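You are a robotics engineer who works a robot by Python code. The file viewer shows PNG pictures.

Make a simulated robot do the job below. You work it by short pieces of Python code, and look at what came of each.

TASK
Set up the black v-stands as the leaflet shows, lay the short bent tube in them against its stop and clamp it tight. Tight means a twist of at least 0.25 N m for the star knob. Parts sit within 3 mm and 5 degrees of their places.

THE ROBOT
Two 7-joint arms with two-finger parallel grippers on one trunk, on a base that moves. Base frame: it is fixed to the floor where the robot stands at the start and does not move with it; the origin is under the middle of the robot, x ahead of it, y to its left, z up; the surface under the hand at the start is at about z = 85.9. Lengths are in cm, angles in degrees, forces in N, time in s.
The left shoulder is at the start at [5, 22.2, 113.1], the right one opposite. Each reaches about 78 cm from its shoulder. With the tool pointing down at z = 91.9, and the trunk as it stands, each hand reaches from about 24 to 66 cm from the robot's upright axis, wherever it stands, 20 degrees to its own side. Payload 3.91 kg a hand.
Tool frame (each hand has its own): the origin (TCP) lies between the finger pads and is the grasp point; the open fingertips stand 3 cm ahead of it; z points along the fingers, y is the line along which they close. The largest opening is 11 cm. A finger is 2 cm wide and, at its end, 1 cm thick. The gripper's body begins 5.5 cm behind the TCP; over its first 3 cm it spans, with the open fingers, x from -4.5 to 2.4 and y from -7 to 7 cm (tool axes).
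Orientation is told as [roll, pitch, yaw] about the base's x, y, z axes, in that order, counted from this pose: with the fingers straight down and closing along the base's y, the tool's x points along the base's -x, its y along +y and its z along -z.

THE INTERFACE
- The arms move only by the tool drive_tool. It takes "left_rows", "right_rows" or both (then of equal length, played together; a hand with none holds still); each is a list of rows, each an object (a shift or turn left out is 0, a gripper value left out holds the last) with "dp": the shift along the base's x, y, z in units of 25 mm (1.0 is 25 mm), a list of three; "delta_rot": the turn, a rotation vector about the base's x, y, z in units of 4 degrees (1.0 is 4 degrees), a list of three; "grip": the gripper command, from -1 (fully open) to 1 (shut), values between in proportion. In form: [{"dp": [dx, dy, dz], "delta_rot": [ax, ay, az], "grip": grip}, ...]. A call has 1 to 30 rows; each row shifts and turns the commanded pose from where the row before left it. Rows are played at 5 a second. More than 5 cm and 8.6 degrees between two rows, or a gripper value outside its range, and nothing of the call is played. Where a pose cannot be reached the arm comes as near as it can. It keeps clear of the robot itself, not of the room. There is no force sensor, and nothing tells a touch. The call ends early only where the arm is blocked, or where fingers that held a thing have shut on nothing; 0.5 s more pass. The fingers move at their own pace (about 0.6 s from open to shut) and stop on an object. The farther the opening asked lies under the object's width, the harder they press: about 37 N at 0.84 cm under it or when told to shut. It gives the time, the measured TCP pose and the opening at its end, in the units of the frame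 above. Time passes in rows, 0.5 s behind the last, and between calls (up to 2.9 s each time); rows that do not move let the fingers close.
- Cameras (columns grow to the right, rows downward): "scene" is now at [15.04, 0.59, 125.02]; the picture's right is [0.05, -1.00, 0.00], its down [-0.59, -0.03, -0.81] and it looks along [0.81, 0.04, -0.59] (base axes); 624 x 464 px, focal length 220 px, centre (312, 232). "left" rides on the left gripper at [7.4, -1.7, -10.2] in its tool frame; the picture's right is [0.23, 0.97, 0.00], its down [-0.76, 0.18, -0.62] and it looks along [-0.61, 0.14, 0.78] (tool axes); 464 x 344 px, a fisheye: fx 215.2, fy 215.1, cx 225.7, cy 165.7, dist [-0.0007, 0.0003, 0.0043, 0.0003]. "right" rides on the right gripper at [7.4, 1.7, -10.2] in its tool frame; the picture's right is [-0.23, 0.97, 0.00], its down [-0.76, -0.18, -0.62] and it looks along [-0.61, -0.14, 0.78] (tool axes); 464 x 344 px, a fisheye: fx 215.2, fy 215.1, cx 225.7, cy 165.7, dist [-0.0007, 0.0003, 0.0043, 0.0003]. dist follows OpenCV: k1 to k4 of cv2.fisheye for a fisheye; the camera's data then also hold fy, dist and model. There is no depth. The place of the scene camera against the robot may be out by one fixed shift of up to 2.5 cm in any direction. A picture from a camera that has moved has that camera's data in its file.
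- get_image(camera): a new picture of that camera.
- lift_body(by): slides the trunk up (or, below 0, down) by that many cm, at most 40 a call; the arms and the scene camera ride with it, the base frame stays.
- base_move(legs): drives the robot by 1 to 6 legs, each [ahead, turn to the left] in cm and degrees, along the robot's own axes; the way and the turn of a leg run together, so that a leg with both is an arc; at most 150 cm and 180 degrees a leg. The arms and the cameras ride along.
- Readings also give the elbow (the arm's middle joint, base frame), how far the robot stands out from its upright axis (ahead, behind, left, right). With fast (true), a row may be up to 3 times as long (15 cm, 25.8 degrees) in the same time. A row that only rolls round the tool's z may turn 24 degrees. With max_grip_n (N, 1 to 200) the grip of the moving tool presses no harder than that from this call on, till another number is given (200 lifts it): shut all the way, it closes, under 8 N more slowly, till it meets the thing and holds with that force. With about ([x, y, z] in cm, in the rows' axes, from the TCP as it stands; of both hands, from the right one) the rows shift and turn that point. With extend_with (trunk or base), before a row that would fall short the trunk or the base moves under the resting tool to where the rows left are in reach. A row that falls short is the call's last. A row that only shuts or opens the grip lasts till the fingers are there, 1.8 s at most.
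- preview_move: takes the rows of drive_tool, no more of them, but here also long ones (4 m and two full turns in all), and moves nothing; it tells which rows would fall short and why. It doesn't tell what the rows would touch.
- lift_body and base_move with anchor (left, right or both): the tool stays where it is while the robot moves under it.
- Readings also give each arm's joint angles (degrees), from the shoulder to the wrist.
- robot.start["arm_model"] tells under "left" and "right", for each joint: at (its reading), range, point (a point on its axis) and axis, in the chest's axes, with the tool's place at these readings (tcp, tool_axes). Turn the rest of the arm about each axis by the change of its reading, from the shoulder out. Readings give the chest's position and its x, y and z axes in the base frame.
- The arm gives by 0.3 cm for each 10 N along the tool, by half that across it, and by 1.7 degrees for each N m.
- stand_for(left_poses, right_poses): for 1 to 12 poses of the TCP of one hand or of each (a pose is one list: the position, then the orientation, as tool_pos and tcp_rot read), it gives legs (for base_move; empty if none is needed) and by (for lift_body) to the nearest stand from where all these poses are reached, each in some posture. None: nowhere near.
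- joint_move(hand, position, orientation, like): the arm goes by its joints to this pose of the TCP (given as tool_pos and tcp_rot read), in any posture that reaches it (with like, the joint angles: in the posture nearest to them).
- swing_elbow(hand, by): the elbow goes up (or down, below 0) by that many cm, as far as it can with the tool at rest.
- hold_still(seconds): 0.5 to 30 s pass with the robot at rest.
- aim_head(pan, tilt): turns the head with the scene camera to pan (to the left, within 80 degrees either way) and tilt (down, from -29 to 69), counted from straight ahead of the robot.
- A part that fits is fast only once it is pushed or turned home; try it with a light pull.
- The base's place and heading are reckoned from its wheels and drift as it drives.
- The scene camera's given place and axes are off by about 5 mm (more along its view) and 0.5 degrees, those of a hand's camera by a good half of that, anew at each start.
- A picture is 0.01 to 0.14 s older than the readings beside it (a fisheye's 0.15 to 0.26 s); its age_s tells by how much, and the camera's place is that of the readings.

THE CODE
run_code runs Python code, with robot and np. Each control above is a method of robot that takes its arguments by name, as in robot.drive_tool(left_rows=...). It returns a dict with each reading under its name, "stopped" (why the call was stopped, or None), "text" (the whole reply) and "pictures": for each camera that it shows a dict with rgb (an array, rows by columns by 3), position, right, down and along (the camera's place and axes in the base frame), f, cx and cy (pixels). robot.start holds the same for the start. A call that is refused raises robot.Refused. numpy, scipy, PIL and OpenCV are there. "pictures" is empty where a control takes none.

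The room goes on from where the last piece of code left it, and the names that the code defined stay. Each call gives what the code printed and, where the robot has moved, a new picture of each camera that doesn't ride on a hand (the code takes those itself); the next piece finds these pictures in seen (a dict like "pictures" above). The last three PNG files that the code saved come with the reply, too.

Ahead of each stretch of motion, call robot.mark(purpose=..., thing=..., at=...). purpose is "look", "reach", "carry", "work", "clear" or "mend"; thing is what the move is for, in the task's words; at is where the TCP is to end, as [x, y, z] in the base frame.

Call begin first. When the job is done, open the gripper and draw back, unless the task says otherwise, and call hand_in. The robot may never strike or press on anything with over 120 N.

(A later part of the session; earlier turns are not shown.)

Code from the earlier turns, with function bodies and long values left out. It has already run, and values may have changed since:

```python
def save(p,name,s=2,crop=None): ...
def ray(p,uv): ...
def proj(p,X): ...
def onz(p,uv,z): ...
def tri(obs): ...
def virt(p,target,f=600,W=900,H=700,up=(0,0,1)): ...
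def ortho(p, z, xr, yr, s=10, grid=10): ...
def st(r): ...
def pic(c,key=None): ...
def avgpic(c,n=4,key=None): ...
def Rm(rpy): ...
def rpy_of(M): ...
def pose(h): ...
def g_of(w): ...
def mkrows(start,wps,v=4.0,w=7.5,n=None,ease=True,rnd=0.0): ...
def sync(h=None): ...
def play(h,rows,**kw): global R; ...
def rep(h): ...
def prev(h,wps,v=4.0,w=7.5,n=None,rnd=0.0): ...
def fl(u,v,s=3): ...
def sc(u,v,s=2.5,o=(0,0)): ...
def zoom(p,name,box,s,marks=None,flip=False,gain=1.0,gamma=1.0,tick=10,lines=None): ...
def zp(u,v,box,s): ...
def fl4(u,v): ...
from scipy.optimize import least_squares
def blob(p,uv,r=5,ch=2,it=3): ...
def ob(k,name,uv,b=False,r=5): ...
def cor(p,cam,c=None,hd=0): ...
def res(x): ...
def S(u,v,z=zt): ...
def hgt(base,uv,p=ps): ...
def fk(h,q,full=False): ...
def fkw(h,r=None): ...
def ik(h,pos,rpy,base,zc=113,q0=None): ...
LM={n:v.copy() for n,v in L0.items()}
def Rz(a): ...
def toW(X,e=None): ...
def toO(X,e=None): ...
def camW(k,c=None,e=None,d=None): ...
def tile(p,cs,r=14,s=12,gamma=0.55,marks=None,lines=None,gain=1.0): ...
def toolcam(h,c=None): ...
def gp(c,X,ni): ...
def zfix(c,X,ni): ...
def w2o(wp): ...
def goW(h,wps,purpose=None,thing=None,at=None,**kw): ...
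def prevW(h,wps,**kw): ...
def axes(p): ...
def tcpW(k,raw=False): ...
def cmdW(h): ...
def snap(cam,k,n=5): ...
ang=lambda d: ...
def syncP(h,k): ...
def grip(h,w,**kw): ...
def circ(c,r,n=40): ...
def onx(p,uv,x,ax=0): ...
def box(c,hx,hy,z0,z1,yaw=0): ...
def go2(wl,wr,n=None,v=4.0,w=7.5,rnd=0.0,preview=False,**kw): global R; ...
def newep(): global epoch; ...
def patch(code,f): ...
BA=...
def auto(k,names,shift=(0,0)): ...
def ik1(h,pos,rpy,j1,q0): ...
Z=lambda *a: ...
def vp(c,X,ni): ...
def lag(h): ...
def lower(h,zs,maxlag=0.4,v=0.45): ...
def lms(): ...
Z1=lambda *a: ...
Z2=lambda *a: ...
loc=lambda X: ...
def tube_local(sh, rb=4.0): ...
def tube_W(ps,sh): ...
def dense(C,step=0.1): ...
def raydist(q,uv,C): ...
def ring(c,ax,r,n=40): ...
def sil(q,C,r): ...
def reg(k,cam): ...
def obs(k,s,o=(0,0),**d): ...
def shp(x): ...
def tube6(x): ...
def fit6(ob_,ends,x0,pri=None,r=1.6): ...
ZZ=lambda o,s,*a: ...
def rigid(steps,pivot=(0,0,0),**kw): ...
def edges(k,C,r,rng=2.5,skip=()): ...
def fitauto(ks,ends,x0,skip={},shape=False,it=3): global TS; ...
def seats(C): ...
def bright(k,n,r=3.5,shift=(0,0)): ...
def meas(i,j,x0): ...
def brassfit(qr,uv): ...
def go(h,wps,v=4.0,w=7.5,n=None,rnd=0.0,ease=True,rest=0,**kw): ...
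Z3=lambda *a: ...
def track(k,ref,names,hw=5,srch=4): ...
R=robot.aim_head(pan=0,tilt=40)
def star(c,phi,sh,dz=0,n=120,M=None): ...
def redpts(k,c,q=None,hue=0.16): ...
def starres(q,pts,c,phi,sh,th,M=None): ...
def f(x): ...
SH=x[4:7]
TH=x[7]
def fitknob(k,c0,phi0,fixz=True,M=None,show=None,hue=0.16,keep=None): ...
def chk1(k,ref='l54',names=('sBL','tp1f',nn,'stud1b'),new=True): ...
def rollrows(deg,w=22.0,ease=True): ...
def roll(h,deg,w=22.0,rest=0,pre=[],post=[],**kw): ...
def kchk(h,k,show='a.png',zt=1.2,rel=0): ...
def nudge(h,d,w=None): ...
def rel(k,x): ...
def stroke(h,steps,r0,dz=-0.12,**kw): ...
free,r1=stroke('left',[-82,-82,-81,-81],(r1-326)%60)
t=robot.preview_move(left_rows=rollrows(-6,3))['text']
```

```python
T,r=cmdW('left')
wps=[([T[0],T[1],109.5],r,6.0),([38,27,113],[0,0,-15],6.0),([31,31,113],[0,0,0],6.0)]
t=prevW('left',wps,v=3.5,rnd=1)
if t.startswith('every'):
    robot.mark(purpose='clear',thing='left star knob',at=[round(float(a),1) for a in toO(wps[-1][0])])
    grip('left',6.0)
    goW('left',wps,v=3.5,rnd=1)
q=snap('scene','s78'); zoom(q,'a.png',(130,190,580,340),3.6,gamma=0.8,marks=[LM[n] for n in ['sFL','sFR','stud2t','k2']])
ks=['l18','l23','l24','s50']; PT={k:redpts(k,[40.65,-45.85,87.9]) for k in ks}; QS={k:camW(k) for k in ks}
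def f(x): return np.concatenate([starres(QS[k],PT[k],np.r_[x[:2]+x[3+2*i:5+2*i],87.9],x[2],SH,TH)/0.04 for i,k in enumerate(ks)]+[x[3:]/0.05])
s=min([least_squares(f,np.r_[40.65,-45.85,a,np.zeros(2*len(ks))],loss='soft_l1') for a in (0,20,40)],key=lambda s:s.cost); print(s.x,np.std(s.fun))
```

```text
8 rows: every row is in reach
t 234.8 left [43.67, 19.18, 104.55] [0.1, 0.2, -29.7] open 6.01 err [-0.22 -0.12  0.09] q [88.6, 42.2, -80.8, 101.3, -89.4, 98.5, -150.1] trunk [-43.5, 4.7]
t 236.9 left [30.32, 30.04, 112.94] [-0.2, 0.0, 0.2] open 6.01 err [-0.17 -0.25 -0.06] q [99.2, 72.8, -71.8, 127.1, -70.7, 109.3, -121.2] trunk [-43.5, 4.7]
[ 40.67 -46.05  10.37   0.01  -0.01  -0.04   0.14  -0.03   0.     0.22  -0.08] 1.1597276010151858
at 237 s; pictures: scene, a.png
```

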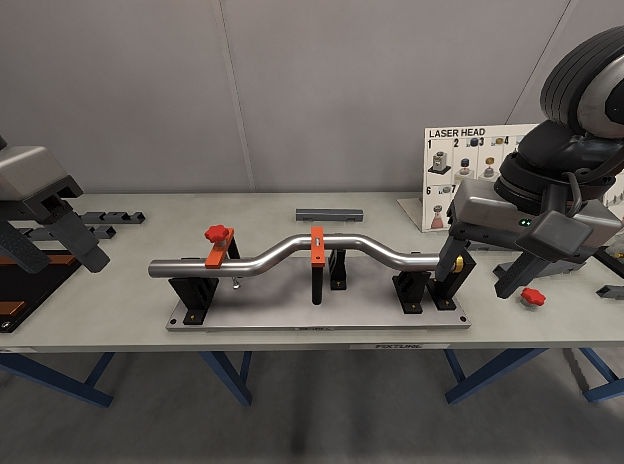

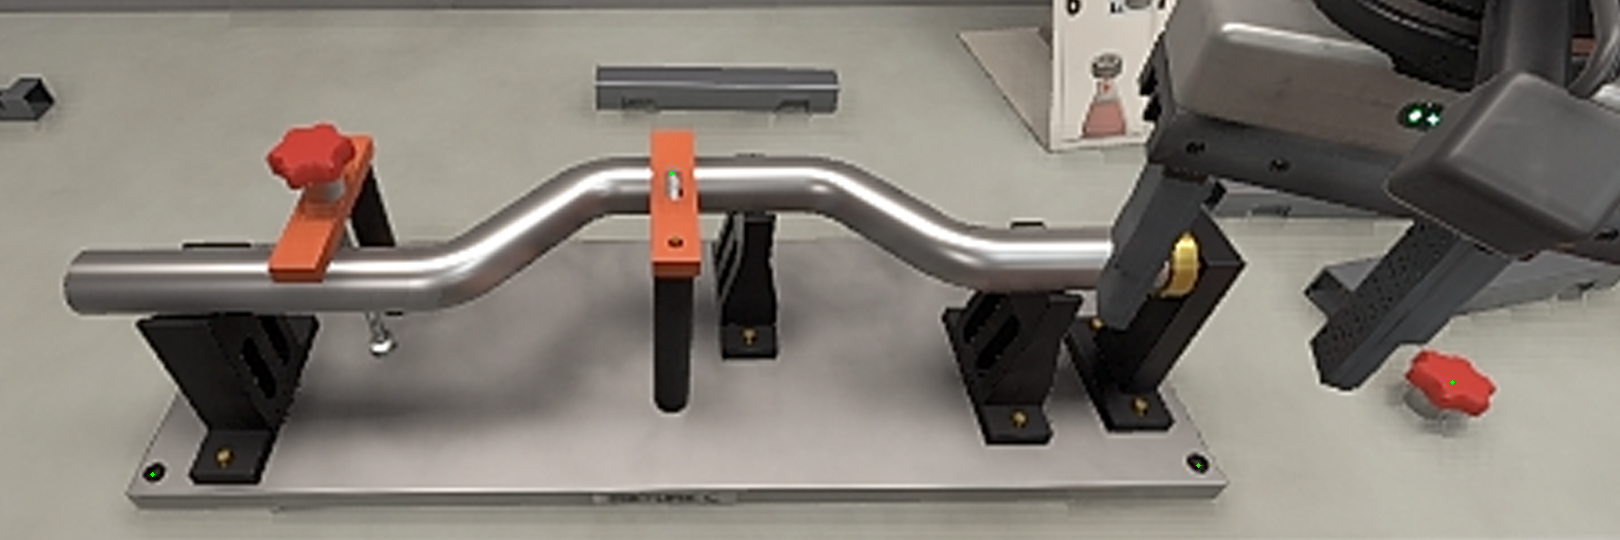

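```python
wps=[([35.5,-37,105.0],[0,0,-21],5.5),([40.2,-45.2,98.0],[0,0,-20],5.5),([40.68,-46.02,93.0],[0,0,-19.6],5.5)]
t=prevW('right',wps,v=3.5,rnd=1.5)
if t.startswith('every'):
    goW('right',wps,'reach','red star knob (right one)',at=[40.68,-46.02,89.0],v=3.5,rnd=1.5,rest=2)
    q=snap('right','r79'); x=fitknob('r79',[40.68,-46.02,87.88],10.4); fitknob('r79',[40.68,-46.02,87.88],10.4,fixz=False)
    zoom(q,'a.png',(0,0,464,344),3.5,lines=[star(x[:3],x[3],SH),star(x[:3],x[3],SH,-TH)],marks=[LM[n] for n in ['sFR','sBR','tp4n','tp4f']])
```

```text
12 rows: every row is in reach
t 240.7 right [40.61, -46.65, 92.81] [-0.2, 0.2, -19.4] open 5.56 err [ 0.22  0.05 -0.19] q [94.6, 75.2, -110.2, 83.9, -87.2, 74.7, -153.0] trunk [-43.5, 4.7]
r79 tcp [ 40.92 -45.89  93.06] [ -0.2    0.03 -19.41] cmd [ 40.68 -46.02  93.  ] [  0.    0.  -19.6]
r79 knob [ 40.82 -45.89  87.88  10.56] in tool [ 0.09 -0.01  5.18] rel angle 30.0 med 1.39
r79 knob [ 40.71 -45.83  88.19  10.84] in tool [0.22 0.01 4.87] rel angle -29.7 med 0.33
at 241 s; pictures: scene, a.png
```

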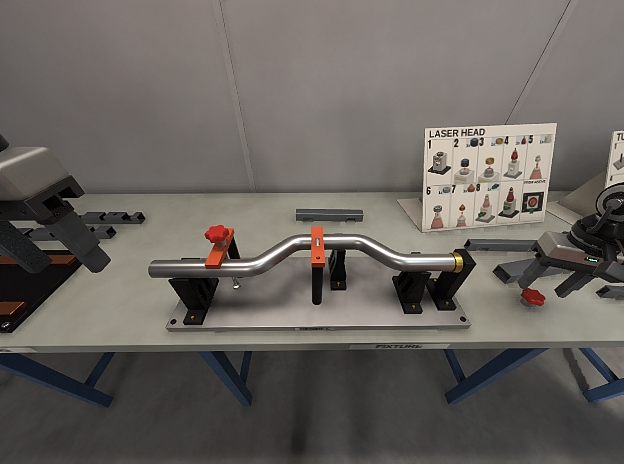

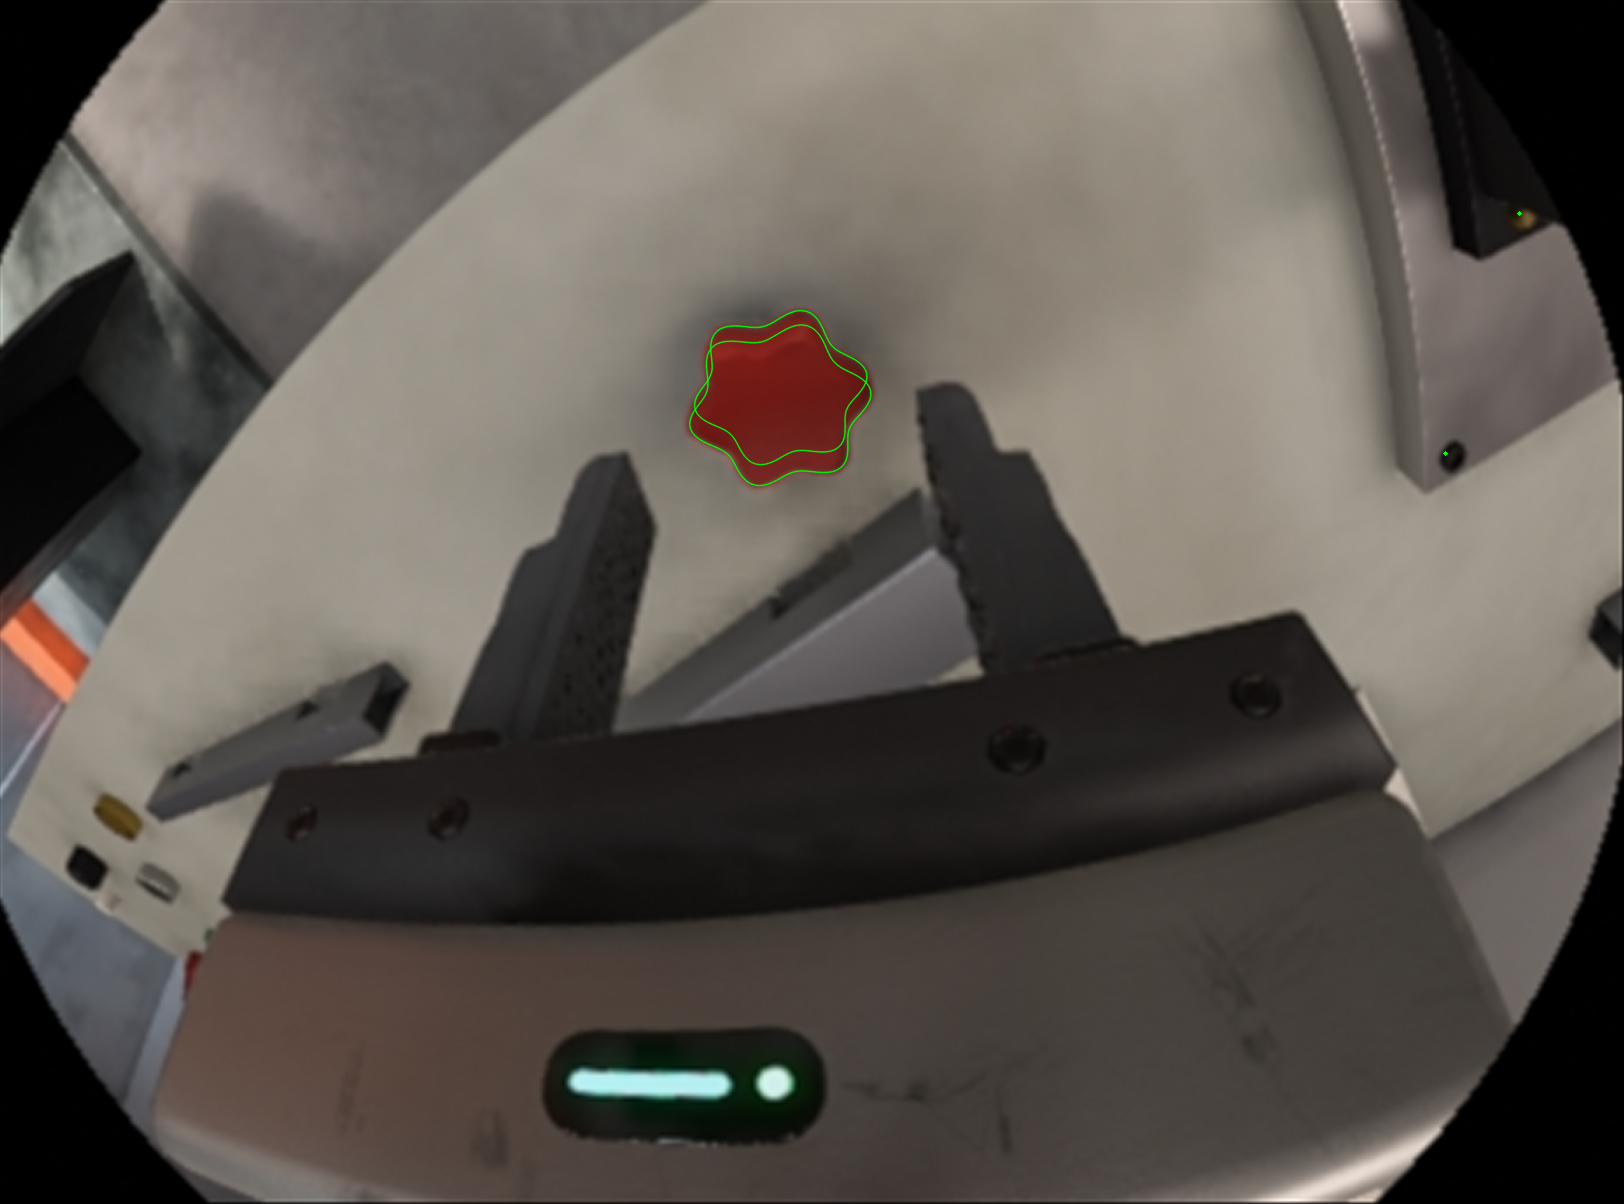

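```python
T,r=cmdW('right')
goW('right',[([T[0]-0.14,T[1]+0.05,89.15],[0,0,-19.6],5.0)],v=1.6,rest=2)
q=snap('right','r80'); x=fitknob('r80',[40.75,-45.87,88.0],10.6,show='a.png'); fitknob('r80',[40.75,-45.87,88.0],10.6,fixz=False)
```

```text
t 241.9 right [40.29, -46.81, 89.24] [-0.2, 0.2, -19.4] open 5.05 err [ 0.04 -0.16  0.09] q [89.5, 73.8, -111.3, 82.4, -87.2, 68.7, -153.0] trunk [-43.5, 4.7]
r80 tcp [ 40.68 -45.92  89.28] [ -0.23   0.05 -19.46] cmd [ 40.54 -45.97  89.15] [  0.    0.  -19.6]
r80 knob [ 40.71 -45.9   88.18  11.1 ] in tool [-0.02  0.03  1.1 ] rel angle -29.4 med 0.55
r80 knob [ 40.71 -45.9   88.18  11.1 ] in tool [-0.02  0.03  1.1 ] rel angle -29.4 med 0.56
at 242 s; pictures: scene, a.png
```

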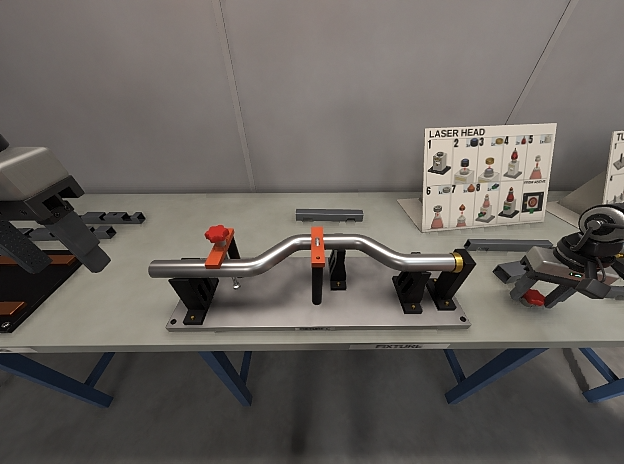

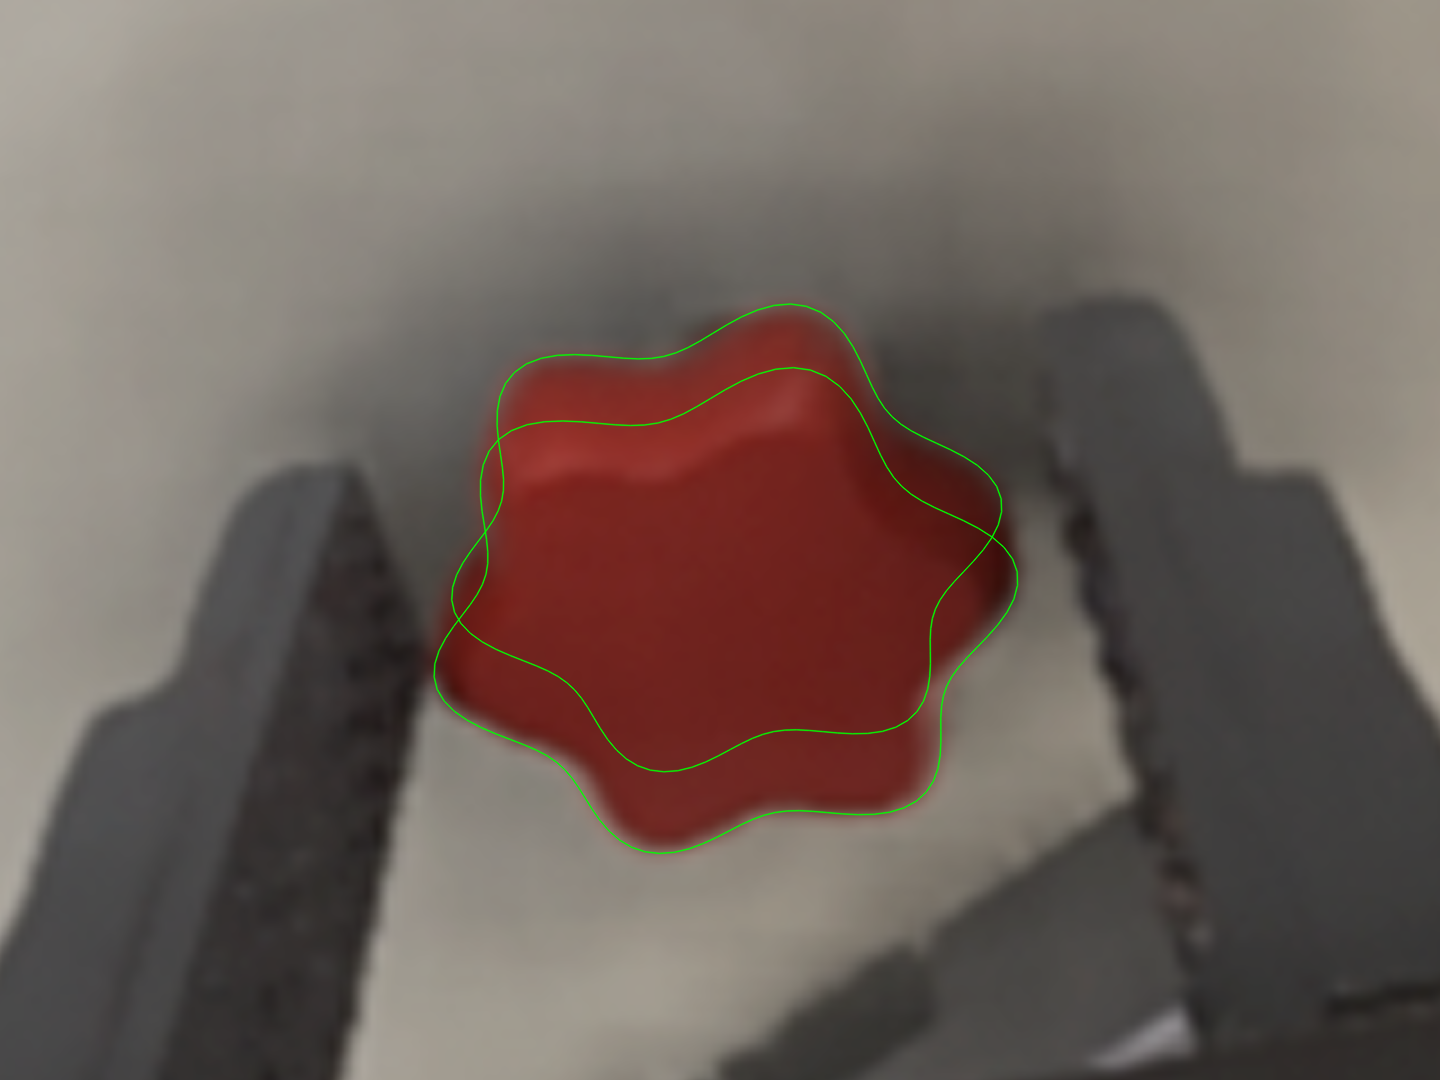

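```python
grip('right',0,max_grip_n=26)
q=snap('right','r81'); x=fitknob('r81',[40.75,-45.87,88.0],10.6,fixz=False)
T,r=cmdW('right'); S2=LM['stud2t']
wps=[([T[0],T[1]+0.5,96],[0,0,-19]),([41.3,-37,106.5],[0,0,-5]),([43.0,-16,110.5],[0,0,24]),([S2[0],S2[1],109.2],[0,0,46])]
t=prevW('right',wps,v=3.5,rnd=1.5)
if t.startswith('every') and 3.5<R['right_opening']<4.2:
    goW('right',wps,'carry','red star knob onto the middle stud',at=[S2[0],S2[1],105.3],v=3.5,rnd=1.5,rest=2)
    x=kchk('right','r82',show=None); q=camW('r82'); T,M=tcpW('r82')
    zoom(q,'a.png',(0,0,464,344),3.5,gamma=0.8,marks=[LM[n] for n in LM if n[0] in 'sht'])
    print({n:(proj(q,LM[n])[0]*3.5).round() for n in LM if n[0] in 'sht'})
    q=snap('scene','s82'); zoom(q,'b.png',(230,160,410,330),7,gamma=0.8,marks=[LM['stud2t'],T+M@[0,0,4.3]])
```

```text
t 242.7 right [40.3, -46.81, 89.24] [-0.2, 0.2, -19.4] open 3.86 err [ 0.05 -0.16  0.09] q [89.5, 73.8, -111.3, 82.4, -87.3, 68.7, -153.0] trunk [-43.5, 4.7]
r81 tcp [ 40.7  -45.92  89.28] [ -0.23   0.03 -19.46] cmd [ 40.54 -45.97  89.15] [  0.    0.  -19.6]
r81 knob [ 40.7  -45.96  88.15  11.26] in tool [-0.01 -0.03  1.13] rel angle -29.3 med 0.67
18 rows: every row is in reach
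t 246.9 right [43.34, 0.44, 109.04] [0.2, 0.0, 45.9] open 3.86 err [-0.36 -0.33 -0.16] q [105.7, 14.7, -94.5, 85.7, -74.6, 90.7, -156.0] trunk [-43.5, 4.7]
r82 tcp [ 43.91   1.33 109.22] [ 0.11  0.02 45.85] cmd [ 44.12   1.44 109.2 ] [ 0.  0. 46.]
r82 knob [ 43.94   1.33 108.06  16.06] in tool [-0.02 -0.02  1.17] rel angle -29.8 med 1.14
{'heel1t': array([1128.,  701.]), 'heel2t': array([859., 255.]), 'sBL': array([1105.,  640.]), 'sBR': array([180., 148.]), 'sFL': array([1297.,  452.]), 'sFR': array([ 295., -178.]), 'st1e': array([1352.,  628.]), 'st1h': array([1383.,  627.]), 'stud1b': array([1085.,  459.]), 'stud1t': array([1207.,  668.]), 'stud2t': array([779., 386.]), 'tp1': array([1271.,  426.]), 'stud2b': array([782., 247.]), 'st2e': array([348., 635.]), 'st2h': array([305., 630.]), 'tp2n': array([677., 191.]), 'tp4f': array([241.,  11.]), 'tp3n': array([432., -85.]), 'tp4n': array([ 289., -112.]), 'tp2f': array([595., 337.]), 'tp3f': array([358.,  76.]), 'tp1f': array([1156.,  545.])}
at 247 s; pictures: scene, a.png, b.png
```

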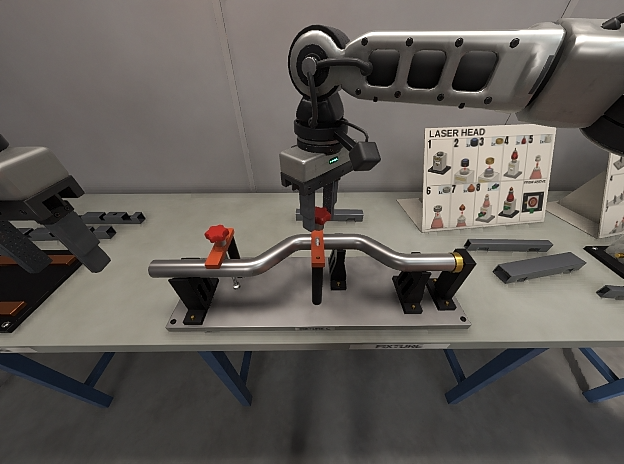

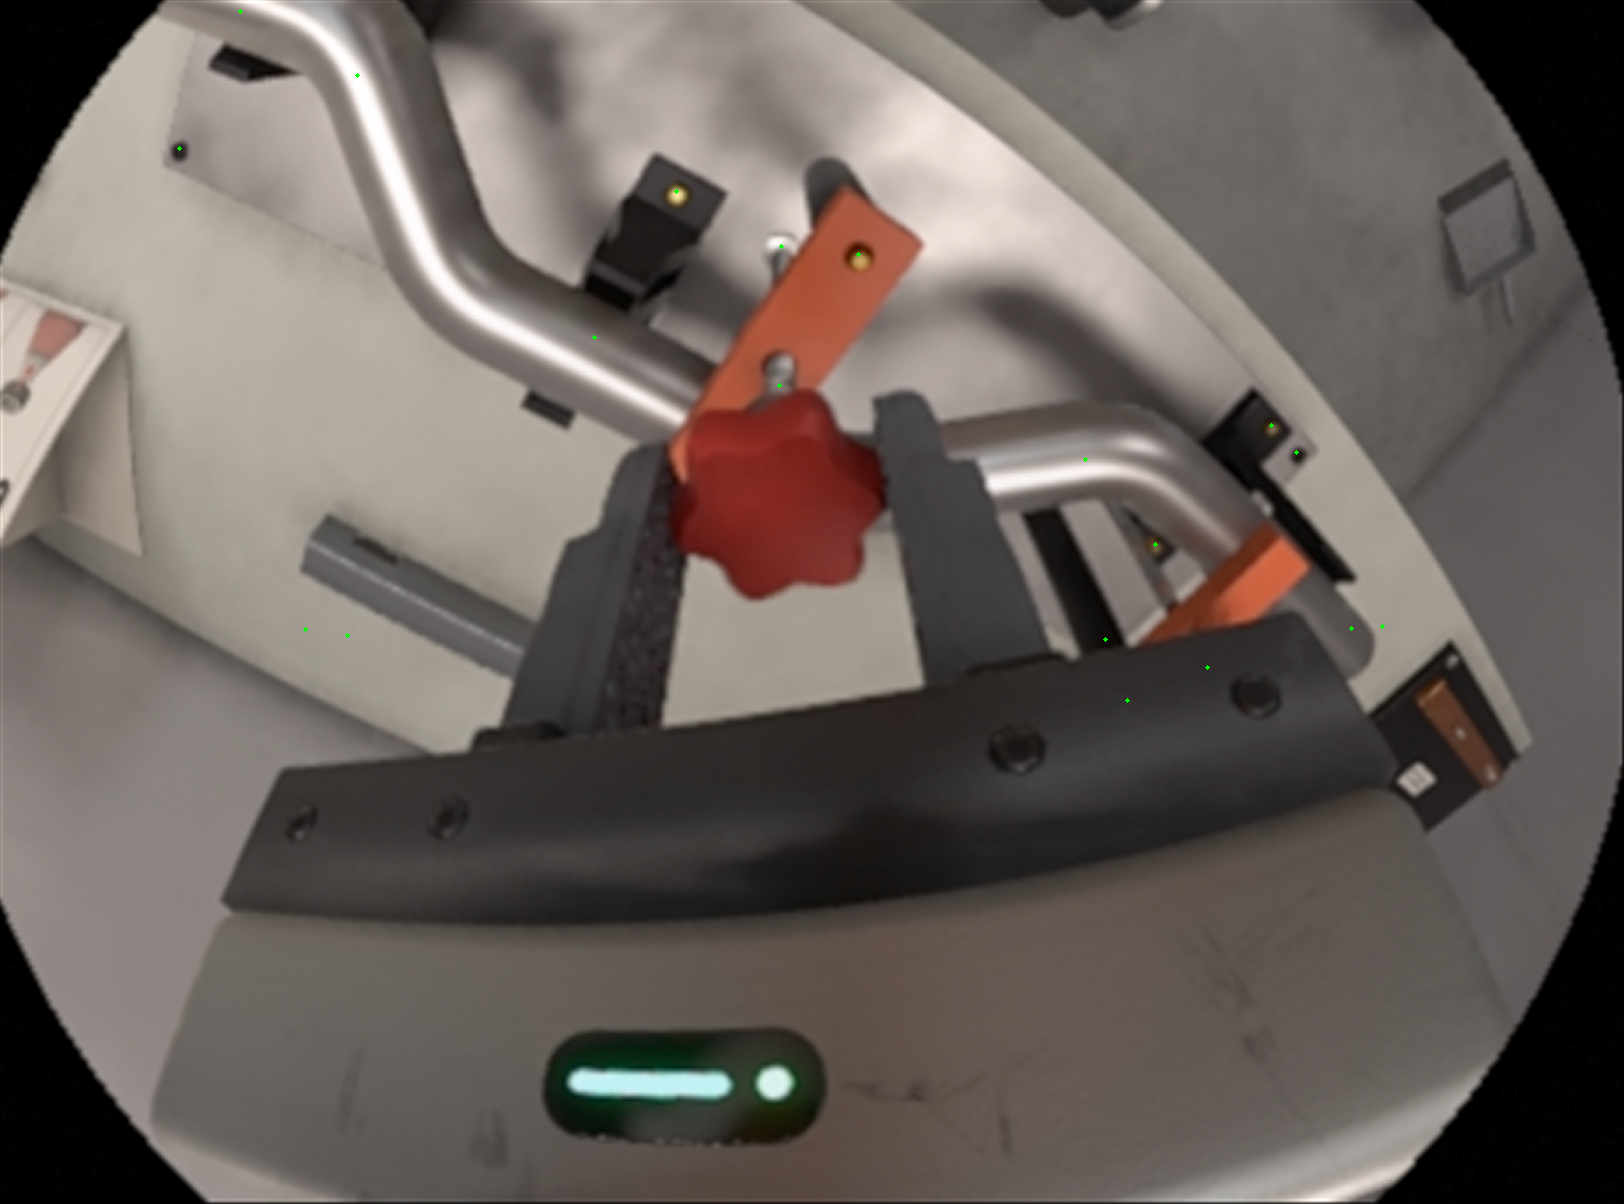

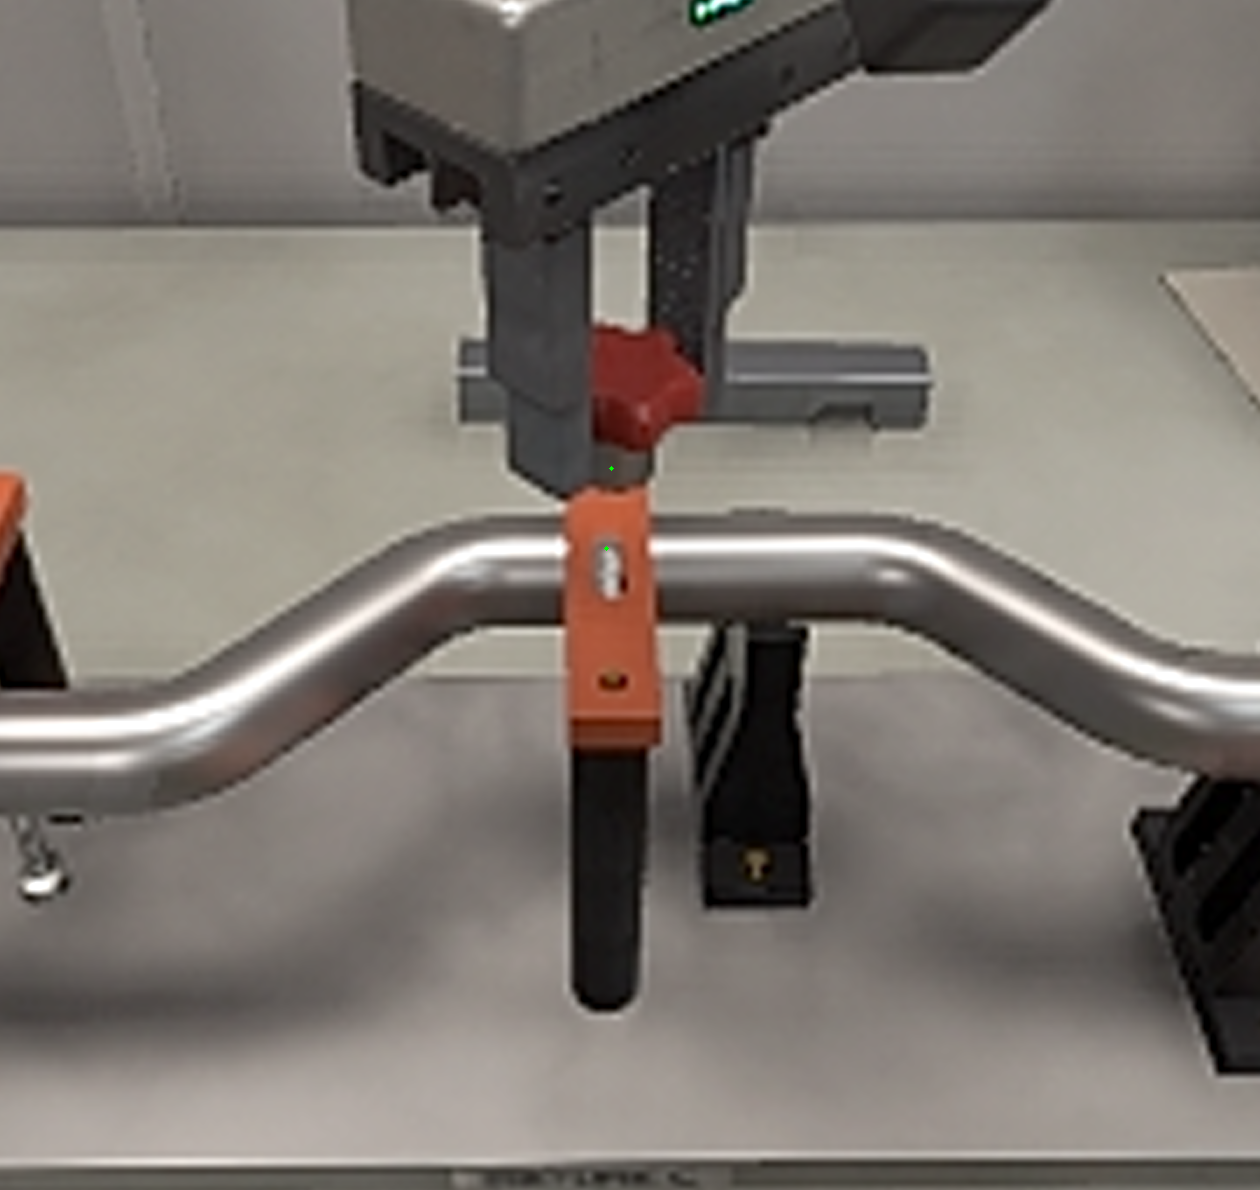

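```python
auto('r82',['sBR'],(0,1)); obs('r82',3.5,heel2t=(859,259),tp2n=(677,195),tp1=(1272,428),sFL=(1298,455),tp1f=(1156,548),stud2t=(779,387)); BA()
HB=np.array([-0.04,-0.01,4.3]); S2=LM['stud2t']
T,M=tcpW('r82'); d=T+M@HB-S2; print(T,rpy_of(M),'hub-stud',d)
def chk2(k,ref='r82',names=('sBR','heel2t','tp2n','tp1','sFL','tp1f')):
    q=snap('right',k); track(k,ref,list(names)); BA(False)
    T,M=tcpW(k); S=LM['stud2t']; d=T+M@HB-S; print(T,rpy_of(M),'hub-stud',d)
    q=camW(k); zoom(q,'a.png',(140,0,340,190),7,gamma=0.9,lines=[circ(S,0.4),circ(S-[0,0,1.45],0.47),circ(T+M@HB,0.9),circ(LM['heel2t'],0.25)],marks=[LM[n] for n in names])
    q=snap('scene','s'+k[1:]); zoom(q,'b.png',(282,200,352,270),14,gamma=0.8,marks=[S,T+M@HB]); return d
if np.abs(d[:2]).max()<0.5:
    C,r=cmdW('right'); goW('right',[([C[0]-0.8*d[0],C[1]-0.8*d[1],106.75],[0,0,54])],v=1.2,rest=2); d=chk2('r83')
```

```text
sBR [-0.1  0.8]; 
cost 123.5 993 {'scene': array([ 0.52, -0.37,  0.4 , -0.48, -0.25, -0.03, -0.76,  0.25, -0.89]), 'left': array([ 0.04, -0.02,  0.45,  0.03,  0.35, -0.06]), 'right': array([0.18, 0.05, 0.47, 0.06, 0.14, 0.08])} EP [ 0.42  0.67 -0.17] d r82 [-0.01  0.   -0.06 -0.1   0.12 -0.03] zplate 86.84
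[ 43.87   1.31 109.15] [ 0.13  0.17 45.81] hub-stud [-0.23 -0.11  2.84]
t 248.1 right [43.89, 0.82, 106.49] [0.2, 0.1, 53.9] open 3.86 err [ 0.01 -0.03 -0.26] q [104.0, 14.1, -96.7, 85.3, -76.1, 87.9, -164.1] trunk [-43.5, 4.7]
r83 tcp [ 44.4    1.46 106.74] [ 0.23 -0.06 53.67] cmd [ 44.3    1.53 106.75] [ 0.  0. 54.]
sBR [-0.25  0.75] 0.98; heel2t [-0.5   0.75] 0.88; tp2n [-0.5   0.75] 0.99; tp1 [0.   0.25] 0.98; sFL [0.   0.75] 0.98; tp1f [0.5  0.25] 0.88; 
[ 44.35   1.46 106.68] [ 0.25  0.06 53.63] hub-stud [0.24 0.05 0.37]
at 248 s; pictures: scene, a.png, b.png
```

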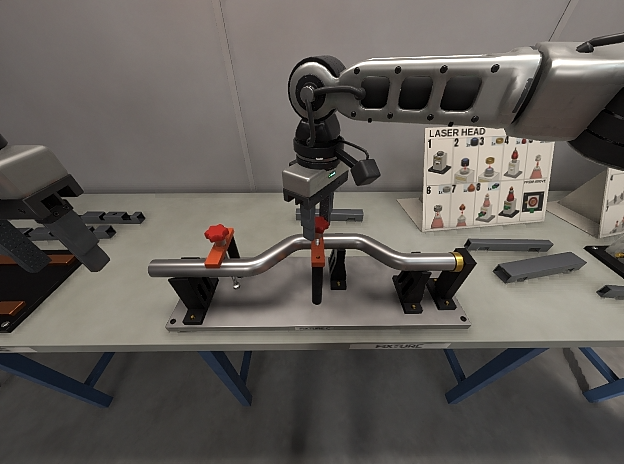

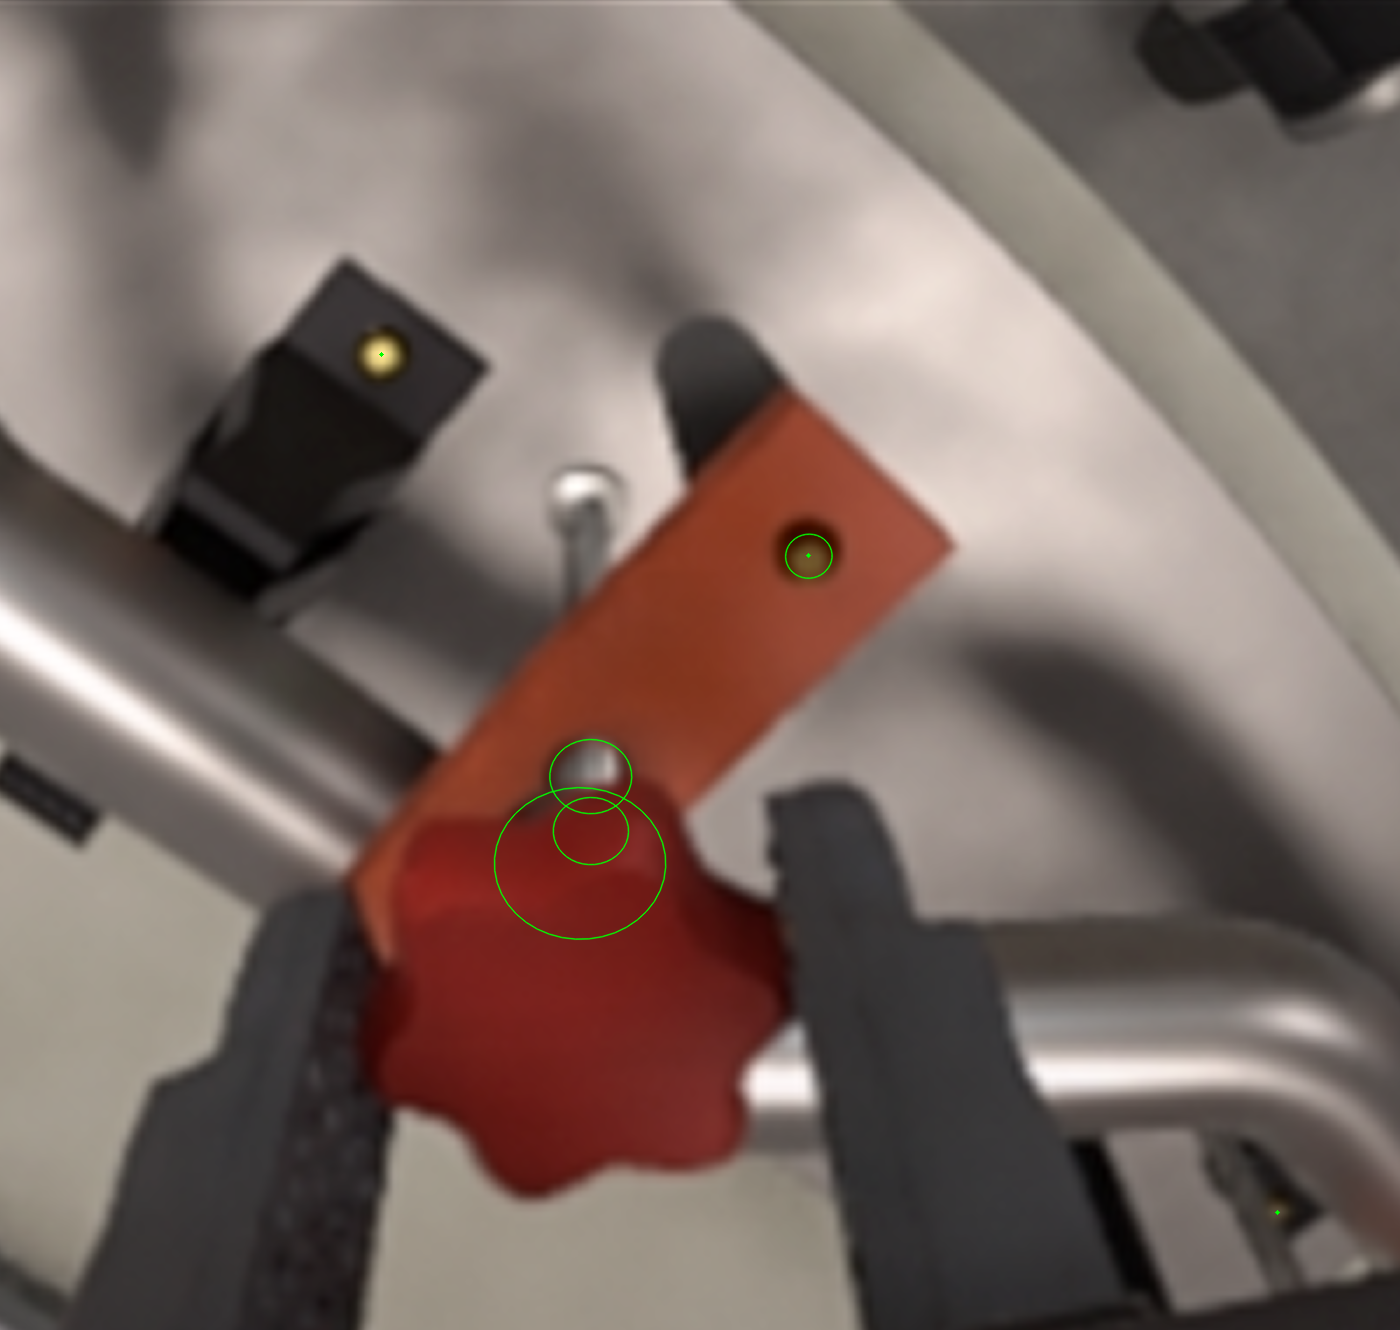

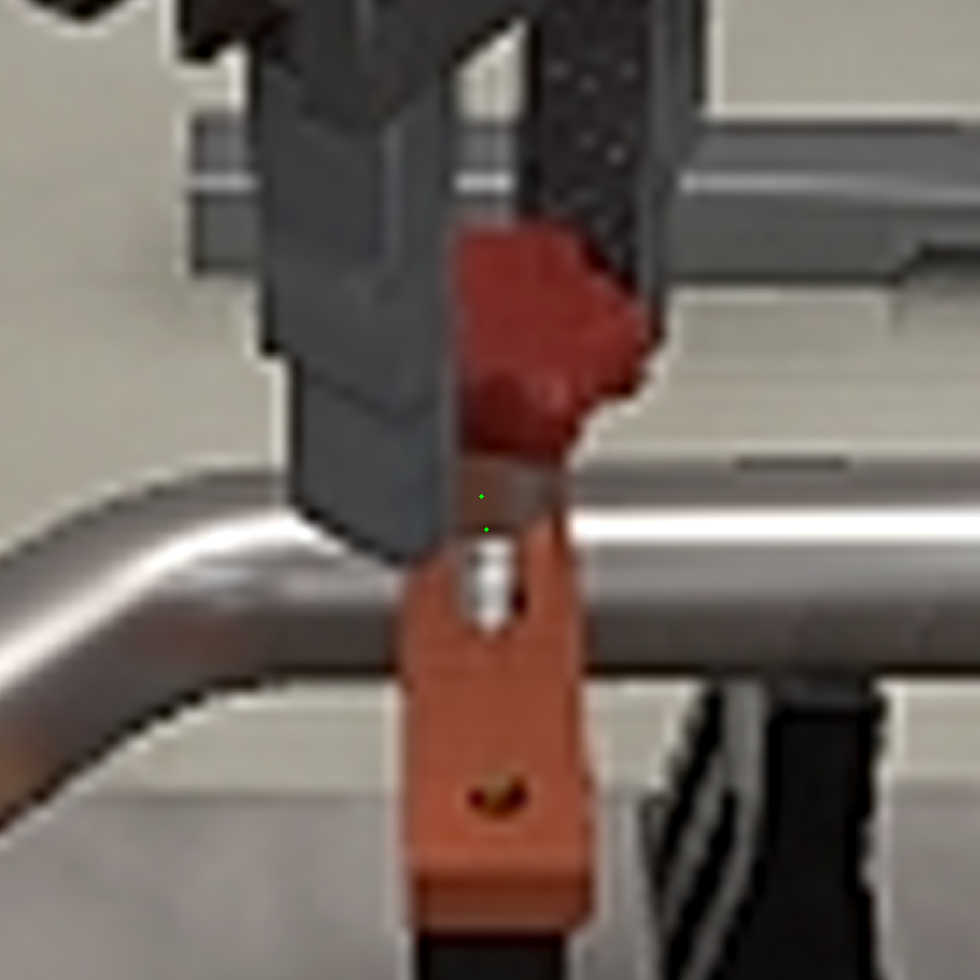

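```python
C,r=cmdW('right'); goW('right',[([C[0]-0.23,C[1]-0.05,106.55],r)],v=0.5,ease=False,rest=1); d=chk2('r84')
if np.hypot(d[0],d[1])<0.08:
    ok=lower('right',[106.1,105.7,105.35,105.1],maxlag=0.12,v=0.4); print(ok); d=chk2('r85')
```

```text
t 248.9 right [43.77, 0.65, 106.29] [0.2, 0.0, 54.3] open 3.86 err [ 0.12 -0.15 -0.26] q [103.8, 14.5, -96.8, 86.1, -76.3, 87.7, -164.1] trunk [-43.5, 4.7]
r84 tcp [ 44.15   1.42 106.39] [ 0.15 -0.08 54.02] cmd [ 44.06   1.48 106.55] [ 0.    0.   53.99]
sBR [0.5 2. ] 0.98; heel2t [-0.25  0.  ] 0.9; tp2n [0.25 1.  ] 0.99; tp1 [ 0.5 -1. ] 0.98; sFL [ 0.75 -0.75] 0.97; tp1f [ 1.  -0.5] 0.88; 
[ 44.13   1.37 106.46] [ 0.15  0.01 53.54] hub-stud [ 0.02 -0.04  0.15]
t 249.6 right [43.81, 0.58, 105.89] [0.1, 0.0, 54.3] open 3.86 err [ 0.16 -0.22 -0.21] q [103.5, 14.5, -96.9, 86.3, -76.6, 87.4, -164.0] trunk [-43.5, 4.7]
t 250.1 right [43.7, 0.7, 105.6] [0.2, 0.0, 54.3] open 3.86 err [ 0.05 -0.1  -0.1 ] q [103.0, 14.5, -97.2, 86.3, -77.0, 87.0, -164.1] trunk [-43.5, 4.7]
t 250.6 right [43.62, 0.62, 105.44] [0.2, 0.0, 54.3] open 3.86 err [-0.03 -0.18  0.09] q [102.7, 14.5, -97.3, 86.5, -77.2, 86.7, -163.9] trunk [-43.5, 4.7]
t 251.0 right [43.62, 0.62, 105.43] [0.1, 0.0, 54.3] open 3.86 err [-0.03 -0.18  0.33] q [102.7, 14.4, -97.3, 86.3, -77.3, 86.8, -164.0] trunk [-43.5, 4.7]
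False
r85 tcp [ 44.16   1.51 105.47] [ 0.09 -0.   54.15] cmd [ 44.05   1.48 105.1 ] [ 0.    0.   53.94]
sBR [0.25 1.25] 0.93; heel2t [0.25 1.75] 0.9; tp2n [0.   1.25] 0.98; tp1 [0. 0.] 0.98; sFL [0.  0.5] 0.96; tp1f [0.  0.5] 0.76; 
[ 44.08   1.42 105.47] [ 0.13  0.09 54.05] hub-stud [-0.02  0.01 -0.84]
at 251 s; pictures: scene, a.png, b.png
```

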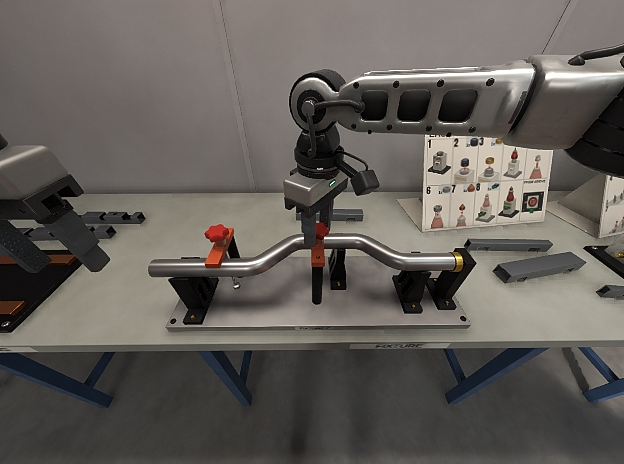

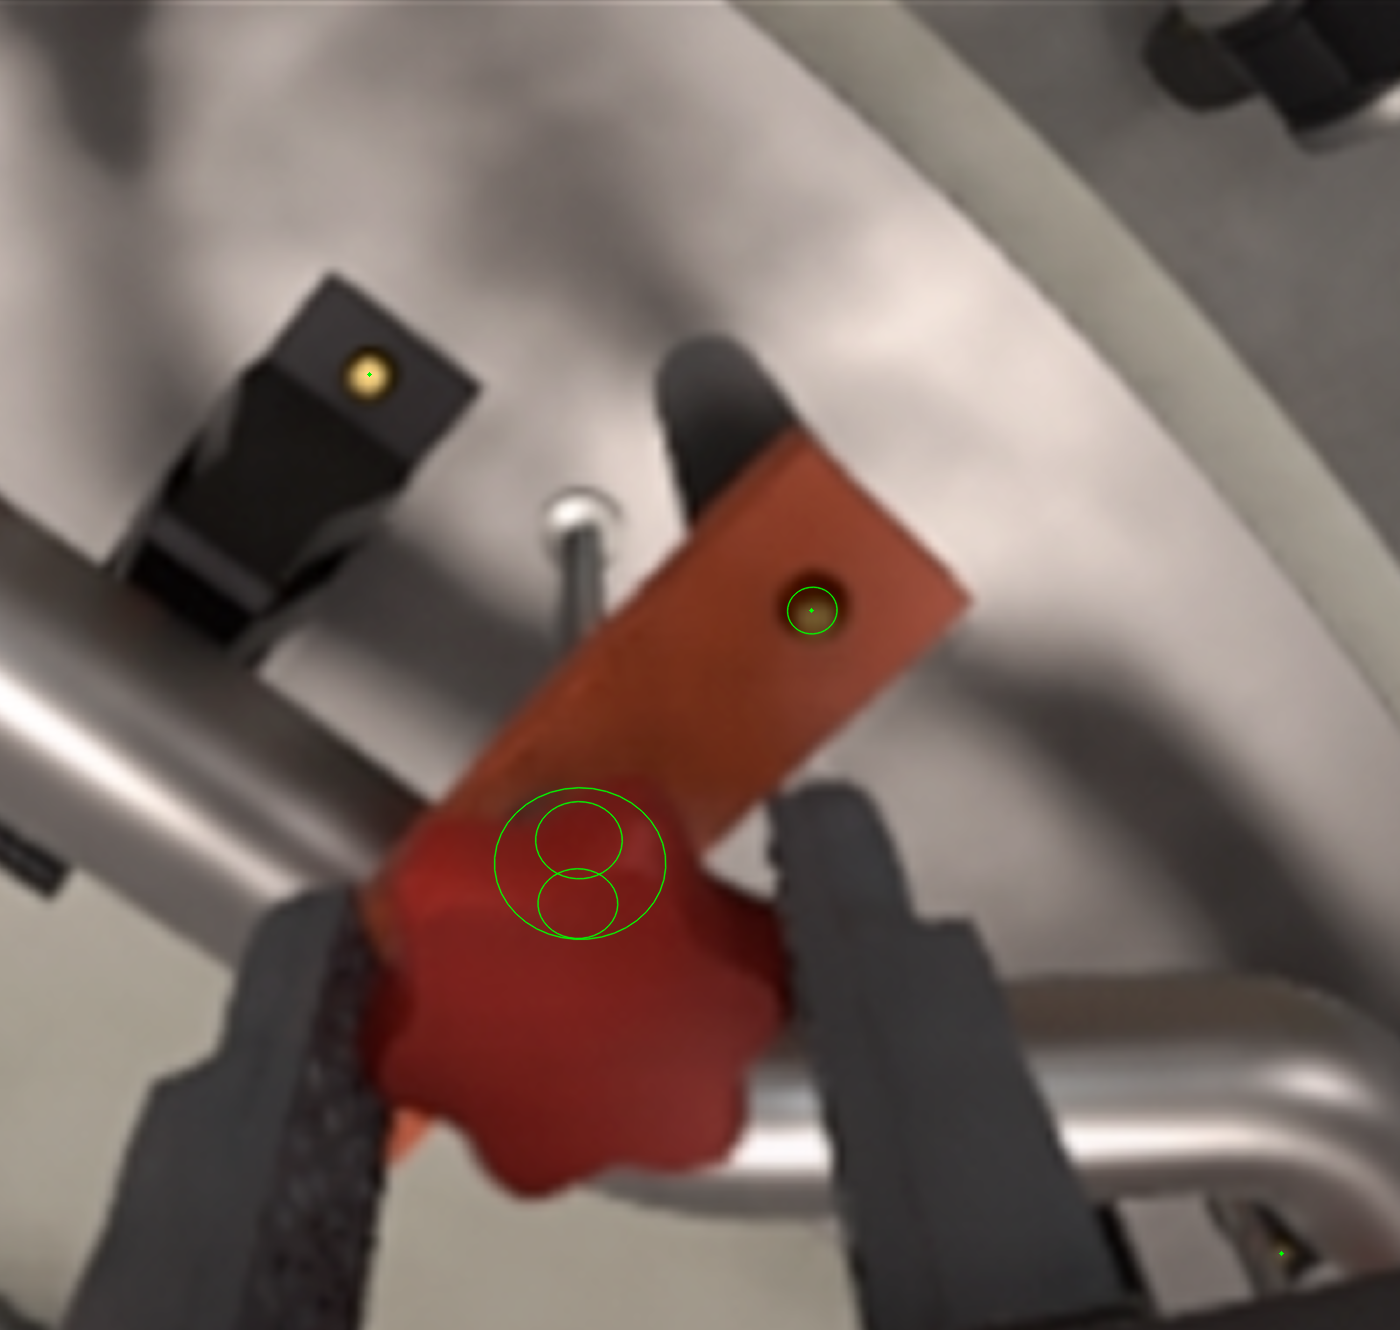

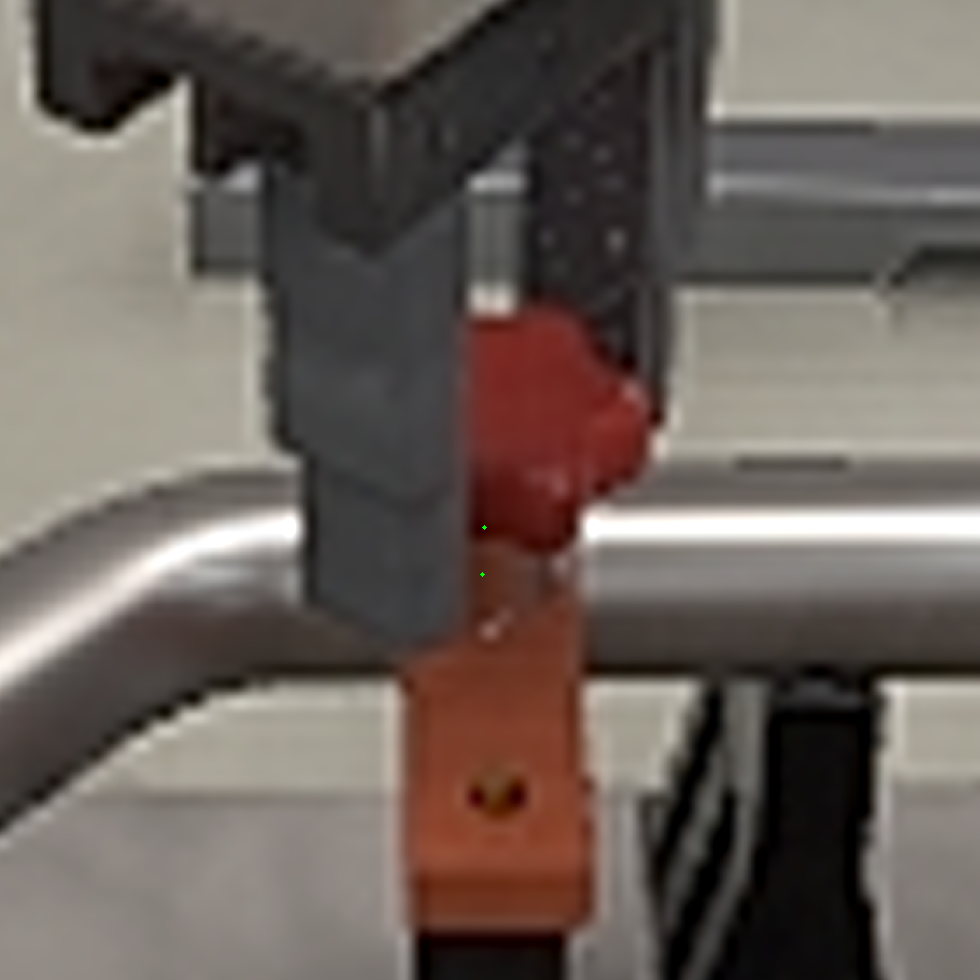

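```python
t=robot.preview_move(right_rows=rollrows(-326))['text']; print(t)
if t.startswith('every'):
    robot.mark(purpose='work',thing='screw the middle star knob down',at=[43.6,0.7,104.8])
    roll('right',-326,rest=1); x=kchk('right','r86'); r1=rel('r86',x)
    q=snap('scene','s86'); zoom(q,'b.png',(282,200,352,270),14,gamma=0.8)
```

```text
every row is in reach
t 254.7 right [43.75, 0.7, 105.19] [0.2, 0.0, 88.0] open 3.86 err [ 0.1  -0.1   0.09] q [127.7, 2.6, -132.2, 86.3, -43.1, 62.1, 147.9] trunk [-43.5, 4.7]
  yaw lag -0.17
r86 tcp [ 44.1    1.46 105.38] [ 0.03 -0.04 87.71] cmd [ 44.04   1.47 105.1 ] [   0.      0.   -272.07]
r86 knob [ 44.13   1.43 104.32  57.75] in tool [ 0.03 -0.02  1.07] rel angle -30.0 med 1.12
at 255 s; pictures: scene, a.png, b.png
```

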